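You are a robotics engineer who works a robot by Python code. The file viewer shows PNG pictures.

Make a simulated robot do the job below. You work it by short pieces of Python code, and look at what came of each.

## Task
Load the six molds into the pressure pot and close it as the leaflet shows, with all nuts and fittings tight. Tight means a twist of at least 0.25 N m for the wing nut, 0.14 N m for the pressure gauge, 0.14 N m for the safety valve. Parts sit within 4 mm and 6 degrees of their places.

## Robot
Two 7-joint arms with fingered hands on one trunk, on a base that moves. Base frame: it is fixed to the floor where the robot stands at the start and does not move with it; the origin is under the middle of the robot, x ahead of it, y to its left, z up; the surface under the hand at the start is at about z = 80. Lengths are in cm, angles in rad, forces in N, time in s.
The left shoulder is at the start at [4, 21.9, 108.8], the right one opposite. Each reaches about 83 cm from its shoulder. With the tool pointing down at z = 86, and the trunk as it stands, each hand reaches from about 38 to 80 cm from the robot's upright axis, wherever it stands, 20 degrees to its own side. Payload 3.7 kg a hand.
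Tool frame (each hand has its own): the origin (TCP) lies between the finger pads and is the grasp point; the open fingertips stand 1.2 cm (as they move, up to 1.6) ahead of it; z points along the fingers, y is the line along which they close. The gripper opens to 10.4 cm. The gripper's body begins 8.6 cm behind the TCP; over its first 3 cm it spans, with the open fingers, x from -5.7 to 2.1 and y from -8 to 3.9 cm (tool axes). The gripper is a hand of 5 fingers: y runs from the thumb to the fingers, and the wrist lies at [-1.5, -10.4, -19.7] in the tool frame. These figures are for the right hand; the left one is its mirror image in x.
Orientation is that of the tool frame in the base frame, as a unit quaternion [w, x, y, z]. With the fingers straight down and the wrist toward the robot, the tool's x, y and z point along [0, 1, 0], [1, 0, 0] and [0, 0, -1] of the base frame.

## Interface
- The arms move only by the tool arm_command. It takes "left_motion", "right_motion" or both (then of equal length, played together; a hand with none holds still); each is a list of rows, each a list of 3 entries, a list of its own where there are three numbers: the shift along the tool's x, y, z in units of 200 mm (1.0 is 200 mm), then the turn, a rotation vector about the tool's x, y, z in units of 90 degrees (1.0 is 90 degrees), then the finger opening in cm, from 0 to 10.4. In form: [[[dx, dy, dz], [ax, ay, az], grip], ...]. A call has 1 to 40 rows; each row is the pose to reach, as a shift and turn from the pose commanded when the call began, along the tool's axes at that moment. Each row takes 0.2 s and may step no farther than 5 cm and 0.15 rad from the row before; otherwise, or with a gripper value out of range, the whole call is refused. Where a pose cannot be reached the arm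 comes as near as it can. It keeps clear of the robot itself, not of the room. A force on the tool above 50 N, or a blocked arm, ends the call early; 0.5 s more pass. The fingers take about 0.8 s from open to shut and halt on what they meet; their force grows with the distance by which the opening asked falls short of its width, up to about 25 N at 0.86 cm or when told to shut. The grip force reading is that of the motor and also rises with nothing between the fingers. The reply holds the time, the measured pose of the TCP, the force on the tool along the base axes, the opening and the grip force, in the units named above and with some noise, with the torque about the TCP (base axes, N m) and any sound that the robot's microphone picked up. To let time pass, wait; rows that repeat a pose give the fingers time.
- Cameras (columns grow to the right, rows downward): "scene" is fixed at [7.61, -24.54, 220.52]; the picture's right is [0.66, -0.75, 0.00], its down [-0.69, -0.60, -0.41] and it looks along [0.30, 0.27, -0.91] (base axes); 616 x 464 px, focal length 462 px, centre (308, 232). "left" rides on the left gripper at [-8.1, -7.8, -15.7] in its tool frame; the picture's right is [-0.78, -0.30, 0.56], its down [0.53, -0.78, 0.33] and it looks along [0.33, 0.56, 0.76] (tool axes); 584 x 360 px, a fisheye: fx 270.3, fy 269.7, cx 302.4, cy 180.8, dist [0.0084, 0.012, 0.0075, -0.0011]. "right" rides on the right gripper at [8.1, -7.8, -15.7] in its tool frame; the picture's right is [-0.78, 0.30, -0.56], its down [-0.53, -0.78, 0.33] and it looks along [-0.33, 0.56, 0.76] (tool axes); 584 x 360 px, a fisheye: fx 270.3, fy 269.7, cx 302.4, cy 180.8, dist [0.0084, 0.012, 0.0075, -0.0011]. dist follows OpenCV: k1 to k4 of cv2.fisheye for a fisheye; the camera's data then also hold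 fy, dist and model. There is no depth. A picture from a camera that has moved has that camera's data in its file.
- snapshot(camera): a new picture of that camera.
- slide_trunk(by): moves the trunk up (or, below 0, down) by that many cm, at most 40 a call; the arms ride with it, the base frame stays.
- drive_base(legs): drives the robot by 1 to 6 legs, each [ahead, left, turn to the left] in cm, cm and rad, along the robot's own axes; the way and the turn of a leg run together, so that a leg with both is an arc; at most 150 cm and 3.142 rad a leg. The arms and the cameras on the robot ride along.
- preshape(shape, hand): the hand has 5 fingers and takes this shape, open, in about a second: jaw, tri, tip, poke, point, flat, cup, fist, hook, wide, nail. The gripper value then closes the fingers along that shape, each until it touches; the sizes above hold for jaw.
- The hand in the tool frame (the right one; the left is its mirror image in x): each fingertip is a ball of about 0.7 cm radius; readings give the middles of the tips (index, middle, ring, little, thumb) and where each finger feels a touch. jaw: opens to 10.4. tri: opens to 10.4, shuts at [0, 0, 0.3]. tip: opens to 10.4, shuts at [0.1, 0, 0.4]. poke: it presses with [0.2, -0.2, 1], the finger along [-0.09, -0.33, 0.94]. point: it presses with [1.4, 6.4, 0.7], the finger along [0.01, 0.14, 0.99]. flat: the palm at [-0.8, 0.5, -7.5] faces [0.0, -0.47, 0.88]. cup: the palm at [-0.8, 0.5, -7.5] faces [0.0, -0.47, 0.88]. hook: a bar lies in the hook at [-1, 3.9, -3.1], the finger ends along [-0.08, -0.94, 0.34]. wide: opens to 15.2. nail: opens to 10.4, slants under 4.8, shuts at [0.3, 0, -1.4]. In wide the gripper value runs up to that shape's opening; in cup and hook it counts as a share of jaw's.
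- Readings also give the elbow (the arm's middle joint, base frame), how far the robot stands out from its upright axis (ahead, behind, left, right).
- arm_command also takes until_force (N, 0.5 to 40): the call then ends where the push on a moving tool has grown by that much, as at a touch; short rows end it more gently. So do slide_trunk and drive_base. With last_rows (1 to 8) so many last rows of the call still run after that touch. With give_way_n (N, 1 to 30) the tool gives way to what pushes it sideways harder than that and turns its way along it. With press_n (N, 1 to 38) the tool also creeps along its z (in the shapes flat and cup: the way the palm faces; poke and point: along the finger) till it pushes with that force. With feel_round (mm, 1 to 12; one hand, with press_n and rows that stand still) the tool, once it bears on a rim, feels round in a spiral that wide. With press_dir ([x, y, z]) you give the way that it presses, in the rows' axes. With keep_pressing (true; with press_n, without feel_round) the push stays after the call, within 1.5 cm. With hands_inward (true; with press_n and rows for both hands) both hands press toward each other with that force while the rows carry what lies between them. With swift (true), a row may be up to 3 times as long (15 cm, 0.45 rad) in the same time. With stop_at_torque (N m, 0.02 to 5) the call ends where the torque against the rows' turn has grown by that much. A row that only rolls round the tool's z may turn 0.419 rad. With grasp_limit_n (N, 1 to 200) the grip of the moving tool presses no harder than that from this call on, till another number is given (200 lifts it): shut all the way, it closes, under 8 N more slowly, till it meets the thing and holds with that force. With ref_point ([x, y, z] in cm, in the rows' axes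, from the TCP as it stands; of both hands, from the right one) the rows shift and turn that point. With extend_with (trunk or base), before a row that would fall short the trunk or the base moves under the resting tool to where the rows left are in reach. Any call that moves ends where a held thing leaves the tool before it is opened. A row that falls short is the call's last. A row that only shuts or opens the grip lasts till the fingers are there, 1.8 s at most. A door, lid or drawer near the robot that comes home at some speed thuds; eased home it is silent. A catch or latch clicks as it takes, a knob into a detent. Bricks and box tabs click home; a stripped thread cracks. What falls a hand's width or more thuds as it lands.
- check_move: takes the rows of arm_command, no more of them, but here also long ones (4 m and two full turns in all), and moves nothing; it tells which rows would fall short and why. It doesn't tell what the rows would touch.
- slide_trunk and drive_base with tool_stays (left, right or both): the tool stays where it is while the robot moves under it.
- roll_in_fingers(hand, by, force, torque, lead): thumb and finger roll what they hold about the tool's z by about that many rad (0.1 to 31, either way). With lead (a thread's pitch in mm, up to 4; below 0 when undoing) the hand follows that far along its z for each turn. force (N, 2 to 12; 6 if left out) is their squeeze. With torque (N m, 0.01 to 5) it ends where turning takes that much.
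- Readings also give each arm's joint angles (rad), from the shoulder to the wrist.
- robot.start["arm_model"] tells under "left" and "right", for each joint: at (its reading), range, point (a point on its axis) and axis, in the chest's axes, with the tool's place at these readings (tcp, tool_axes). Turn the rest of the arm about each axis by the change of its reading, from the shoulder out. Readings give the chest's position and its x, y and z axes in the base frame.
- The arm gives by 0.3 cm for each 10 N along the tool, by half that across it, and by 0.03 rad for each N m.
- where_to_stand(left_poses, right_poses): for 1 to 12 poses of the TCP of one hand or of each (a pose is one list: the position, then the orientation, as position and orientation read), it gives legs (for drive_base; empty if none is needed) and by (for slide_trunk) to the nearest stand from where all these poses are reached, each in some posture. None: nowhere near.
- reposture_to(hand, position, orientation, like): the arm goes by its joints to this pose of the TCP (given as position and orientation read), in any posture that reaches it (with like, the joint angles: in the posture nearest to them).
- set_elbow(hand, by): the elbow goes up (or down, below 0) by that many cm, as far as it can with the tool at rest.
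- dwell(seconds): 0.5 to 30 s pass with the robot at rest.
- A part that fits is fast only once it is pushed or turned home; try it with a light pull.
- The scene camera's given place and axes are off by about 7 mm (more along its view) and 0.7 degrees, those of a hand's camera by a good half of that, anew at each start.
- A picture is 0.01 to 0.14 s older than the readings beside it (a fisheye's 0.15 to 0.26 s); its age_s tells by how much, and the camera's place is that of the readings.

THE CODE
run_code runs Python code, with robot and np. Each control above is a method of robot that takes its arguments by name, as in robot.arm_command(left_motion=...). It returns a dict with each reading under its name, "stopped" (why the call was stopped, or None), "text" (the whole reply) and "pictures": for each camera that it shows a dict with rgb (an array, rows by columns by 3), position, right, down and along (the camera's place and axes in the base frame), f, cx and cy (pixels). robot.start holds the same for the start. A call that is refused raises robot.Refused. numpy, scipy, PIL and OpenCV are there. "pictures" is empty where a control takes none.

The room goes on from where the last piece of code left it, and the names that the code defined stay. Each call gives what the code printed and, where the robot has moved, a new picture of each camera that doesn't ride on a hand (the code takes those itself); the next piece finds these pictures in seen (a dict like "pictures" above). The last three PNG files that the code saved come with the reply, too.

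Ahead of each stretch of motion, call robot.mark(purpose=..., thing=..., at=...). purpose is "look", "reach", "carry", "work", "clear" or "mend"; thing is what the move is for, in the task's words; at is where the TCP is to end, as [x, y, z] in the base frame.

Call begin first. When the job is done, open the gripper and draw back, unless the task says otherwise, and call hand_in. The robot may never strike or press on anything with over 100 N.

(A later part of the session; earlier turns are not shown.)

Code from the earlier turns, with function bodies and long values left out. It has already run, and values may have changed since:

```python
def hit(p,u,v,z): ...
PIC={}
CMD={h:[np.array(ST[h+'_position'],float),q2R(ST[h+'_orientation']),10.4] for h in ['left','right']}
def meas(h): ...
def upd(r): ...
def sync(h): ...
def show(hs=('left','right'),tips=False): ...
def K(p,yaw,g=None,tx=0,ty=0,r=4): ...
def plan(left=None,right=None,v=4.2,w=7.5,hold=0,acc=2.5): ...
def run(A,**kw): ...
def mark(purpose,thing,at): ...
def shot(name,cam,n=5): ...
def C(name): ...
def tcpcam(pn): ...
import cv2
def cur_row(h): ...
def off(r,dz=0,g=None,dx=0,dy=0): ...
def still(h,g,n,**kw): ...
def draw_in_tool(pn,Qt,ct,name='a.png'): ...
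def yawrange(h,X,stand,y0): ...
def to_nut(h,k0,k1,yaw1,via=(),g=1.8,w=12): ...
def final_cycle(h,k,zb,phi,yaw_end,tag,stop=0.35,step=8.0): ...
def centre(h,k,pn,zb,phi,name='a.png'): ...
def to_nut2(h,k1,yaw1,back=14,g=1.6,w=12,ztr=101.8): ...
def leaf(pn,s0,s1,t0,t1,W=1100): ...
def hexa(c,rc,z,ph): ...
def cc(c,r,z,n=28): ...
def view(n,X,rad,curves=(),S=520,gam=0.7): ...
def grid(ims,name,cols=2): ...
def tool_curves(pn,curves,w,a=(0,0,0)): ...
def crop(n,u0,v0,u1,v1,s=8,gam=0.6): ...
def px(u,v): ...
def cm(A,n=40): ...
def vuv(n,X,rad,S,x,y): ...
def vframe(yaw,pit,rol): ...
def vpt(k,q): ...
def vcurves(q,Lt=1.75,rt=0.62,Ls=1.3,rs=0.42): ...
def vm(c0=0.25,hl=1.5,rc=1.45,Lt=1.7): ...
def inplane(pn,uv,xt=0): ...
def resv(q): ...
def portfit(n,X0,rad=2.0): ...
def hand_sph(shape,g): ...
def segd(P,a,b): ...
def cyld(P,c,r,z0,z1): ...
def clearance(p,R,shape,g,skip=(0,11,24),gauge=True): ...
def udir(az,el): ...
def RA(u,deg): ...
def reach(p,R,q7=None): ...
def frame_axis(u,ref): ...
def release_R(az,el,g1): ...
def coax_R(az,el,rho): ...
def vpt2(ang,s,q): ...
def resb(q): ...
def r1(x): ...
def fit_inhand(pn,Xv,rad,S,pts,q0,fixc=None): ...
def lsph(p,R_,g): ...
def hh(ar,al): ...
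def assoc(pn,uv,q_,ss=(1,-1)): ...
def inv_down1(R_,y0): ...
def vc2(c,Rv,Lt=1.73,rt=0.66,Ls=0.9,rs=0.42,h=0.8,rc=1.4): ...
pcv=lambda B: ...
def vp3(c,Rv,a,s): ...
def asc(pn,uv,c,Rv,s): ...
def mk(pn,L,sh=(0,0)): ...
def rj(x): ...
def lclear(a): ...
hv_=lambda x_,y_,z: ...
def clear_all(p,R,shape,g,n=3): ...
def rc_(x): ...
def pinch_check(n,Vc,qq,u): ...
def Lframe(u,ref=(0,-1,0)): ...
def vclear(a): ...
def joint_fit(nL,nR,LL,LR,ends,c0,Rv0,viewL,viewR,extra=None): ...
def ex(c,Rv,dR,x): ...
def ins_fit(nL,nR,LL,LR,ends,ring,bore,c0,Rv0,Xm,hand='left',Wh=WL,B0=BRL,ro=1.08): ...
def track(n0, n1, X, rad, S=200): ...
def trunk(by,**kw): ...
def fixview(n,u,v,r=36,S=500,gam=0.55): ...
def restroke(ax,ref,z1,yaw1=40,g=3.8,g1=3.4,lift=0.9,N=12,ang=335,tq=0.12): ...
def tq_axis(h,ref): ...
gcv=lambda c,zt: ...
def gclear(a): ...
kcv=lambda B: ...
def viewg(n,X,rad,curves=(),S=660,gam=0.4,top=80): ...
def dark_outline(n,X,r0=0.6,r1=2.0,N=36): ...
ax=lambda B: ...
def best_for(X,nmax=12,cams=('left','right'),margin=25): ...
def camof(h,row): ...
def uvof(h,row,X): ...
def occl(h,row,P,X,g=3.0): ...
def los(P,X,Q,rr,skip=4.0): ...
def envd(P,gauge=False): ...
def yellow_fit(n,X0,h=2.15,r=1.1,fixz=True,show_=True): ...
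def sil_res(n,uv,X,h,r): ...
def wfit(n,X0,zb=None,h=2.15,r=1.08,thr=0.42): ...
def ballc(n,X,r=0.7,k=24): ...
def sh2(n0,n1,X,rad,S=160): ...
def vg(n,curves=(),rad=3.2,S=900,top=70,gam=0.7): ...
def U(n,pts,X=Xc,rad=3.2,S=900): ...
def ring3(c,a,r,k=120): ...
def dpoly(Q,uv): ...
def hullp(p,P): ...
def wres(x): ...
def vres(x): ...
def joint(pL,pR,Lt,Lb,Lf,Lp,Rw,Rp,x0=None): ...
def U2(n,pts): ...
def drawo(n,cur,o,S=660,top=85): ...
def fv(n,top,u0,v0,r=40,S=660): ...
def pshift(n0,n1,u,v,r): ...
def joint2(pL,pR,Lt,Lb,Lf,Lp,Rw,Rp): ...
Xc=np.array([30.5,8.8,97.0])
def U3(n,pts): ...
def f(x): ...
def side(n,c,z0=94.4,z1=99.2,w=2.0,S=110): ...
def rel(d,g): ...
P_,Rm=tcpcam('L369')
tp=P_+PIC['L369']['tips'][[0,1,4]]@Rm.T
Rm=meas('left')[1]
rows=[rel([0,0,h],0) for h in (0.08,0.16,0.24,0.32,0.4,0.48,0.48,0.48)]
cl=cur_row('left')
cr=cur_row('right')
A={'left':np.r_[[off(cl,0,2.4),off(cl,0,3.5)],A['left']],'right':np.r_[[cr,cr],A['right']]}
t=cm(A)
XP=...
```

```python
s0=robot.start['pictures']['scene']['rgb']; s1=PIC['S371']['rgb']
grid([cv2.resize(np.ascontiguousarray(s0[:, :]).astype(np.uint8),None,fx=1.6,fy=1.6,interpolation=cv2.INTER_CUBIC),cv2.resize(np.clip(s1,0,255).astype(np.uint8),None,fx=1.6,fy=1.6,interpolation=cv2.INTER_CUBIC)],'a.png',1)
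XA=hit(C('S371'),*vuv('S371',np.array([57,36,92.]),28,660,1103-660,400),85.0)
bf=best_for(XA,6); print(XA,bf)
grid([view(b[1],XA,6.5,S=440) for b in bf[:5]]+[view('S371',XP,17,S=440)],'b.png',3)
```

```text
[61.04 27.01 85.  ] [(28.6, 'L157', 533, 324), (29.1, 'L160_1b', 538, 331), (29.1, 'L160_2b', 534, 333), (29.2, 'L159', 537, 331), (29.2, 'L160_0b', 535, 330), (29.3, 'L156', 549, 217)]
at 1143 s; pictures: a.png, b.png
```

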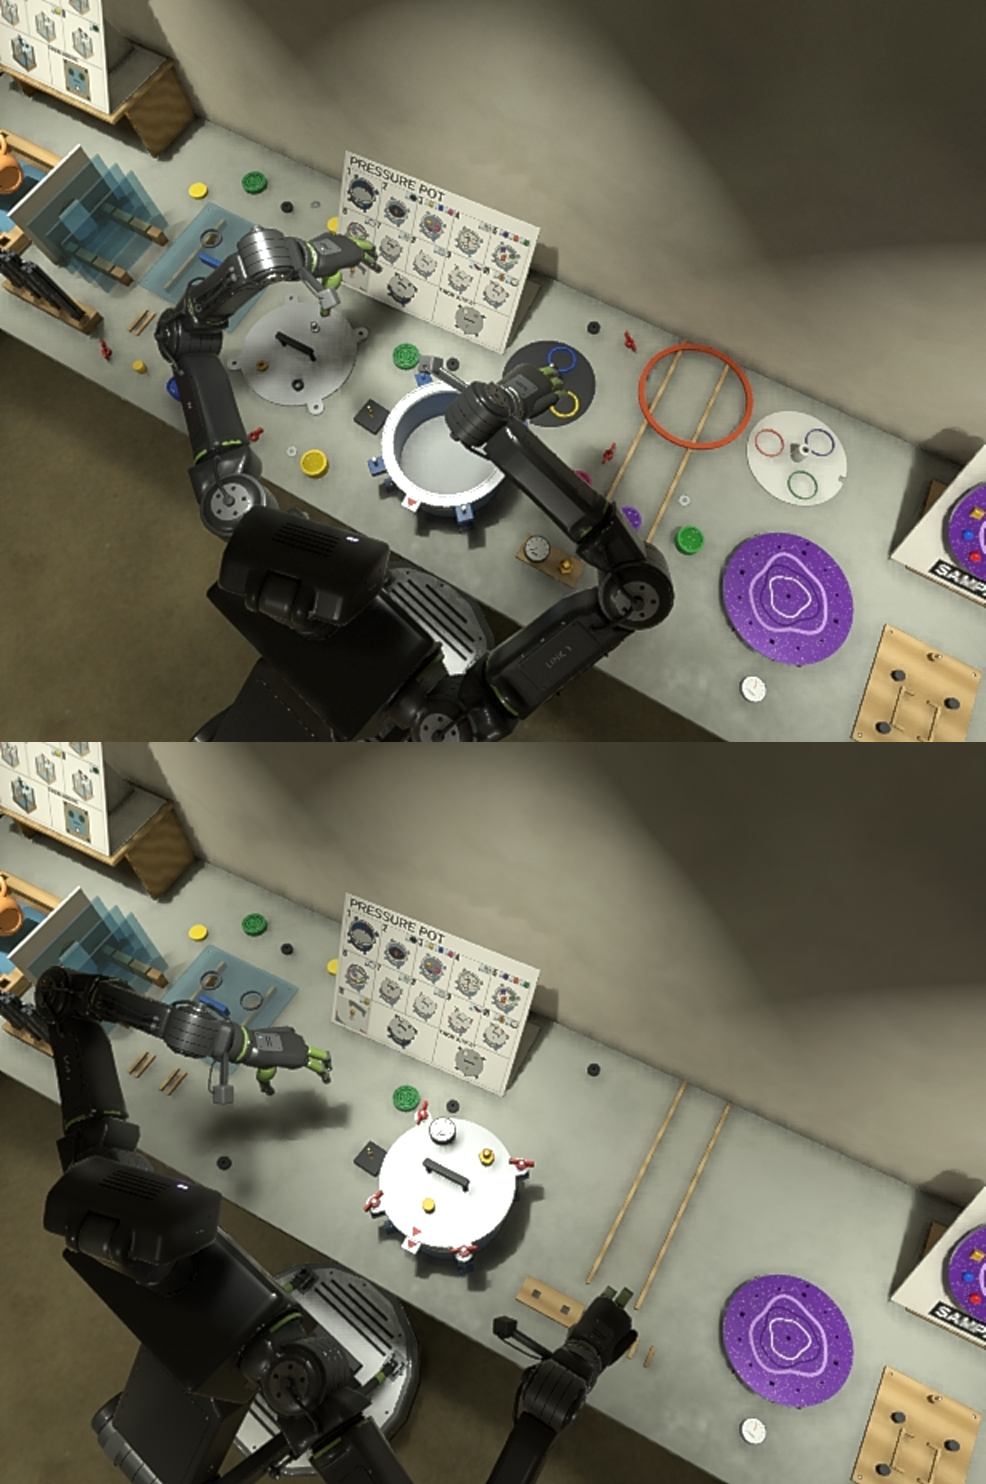

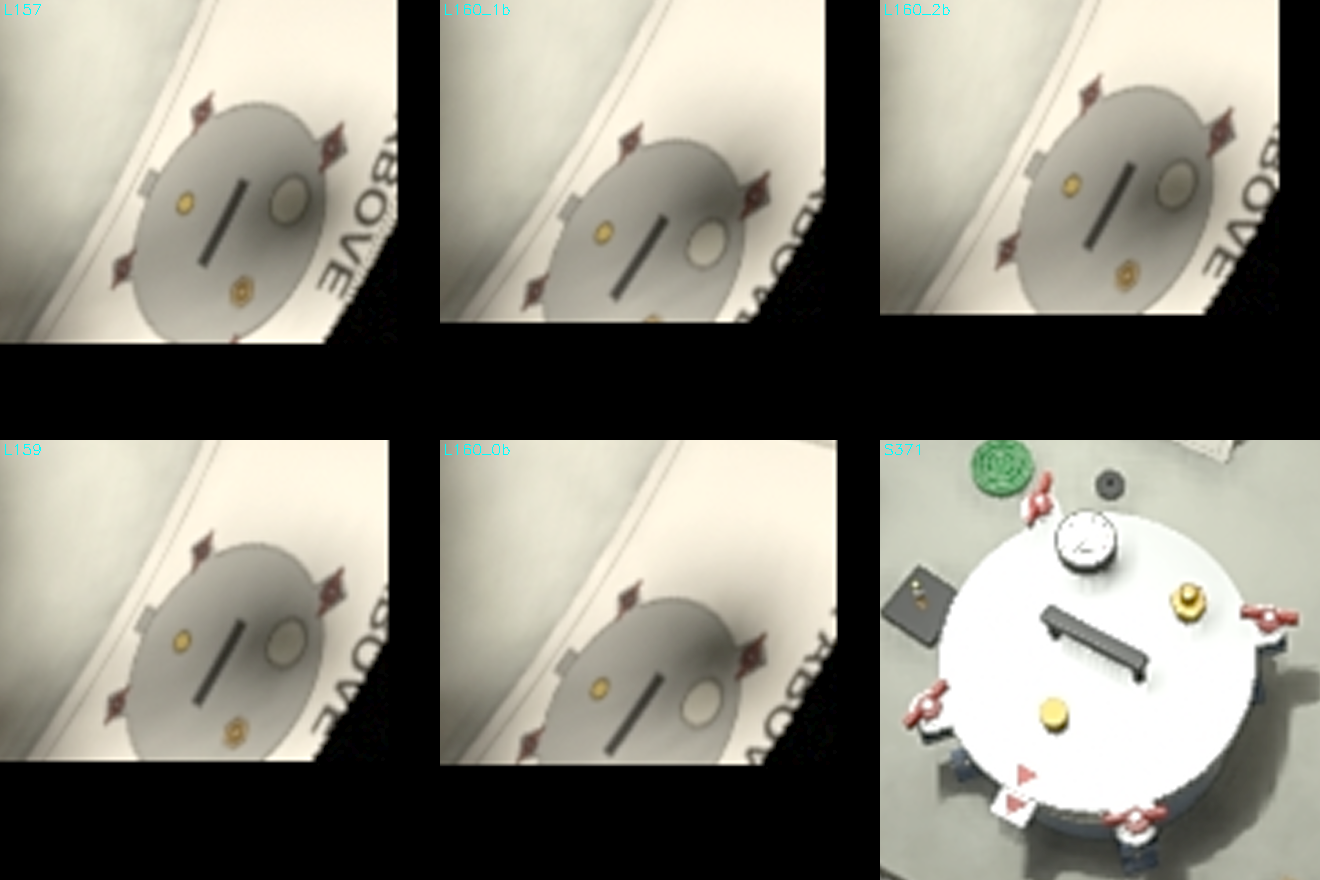

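Request:
hand_in()

```text
Handed in.
```

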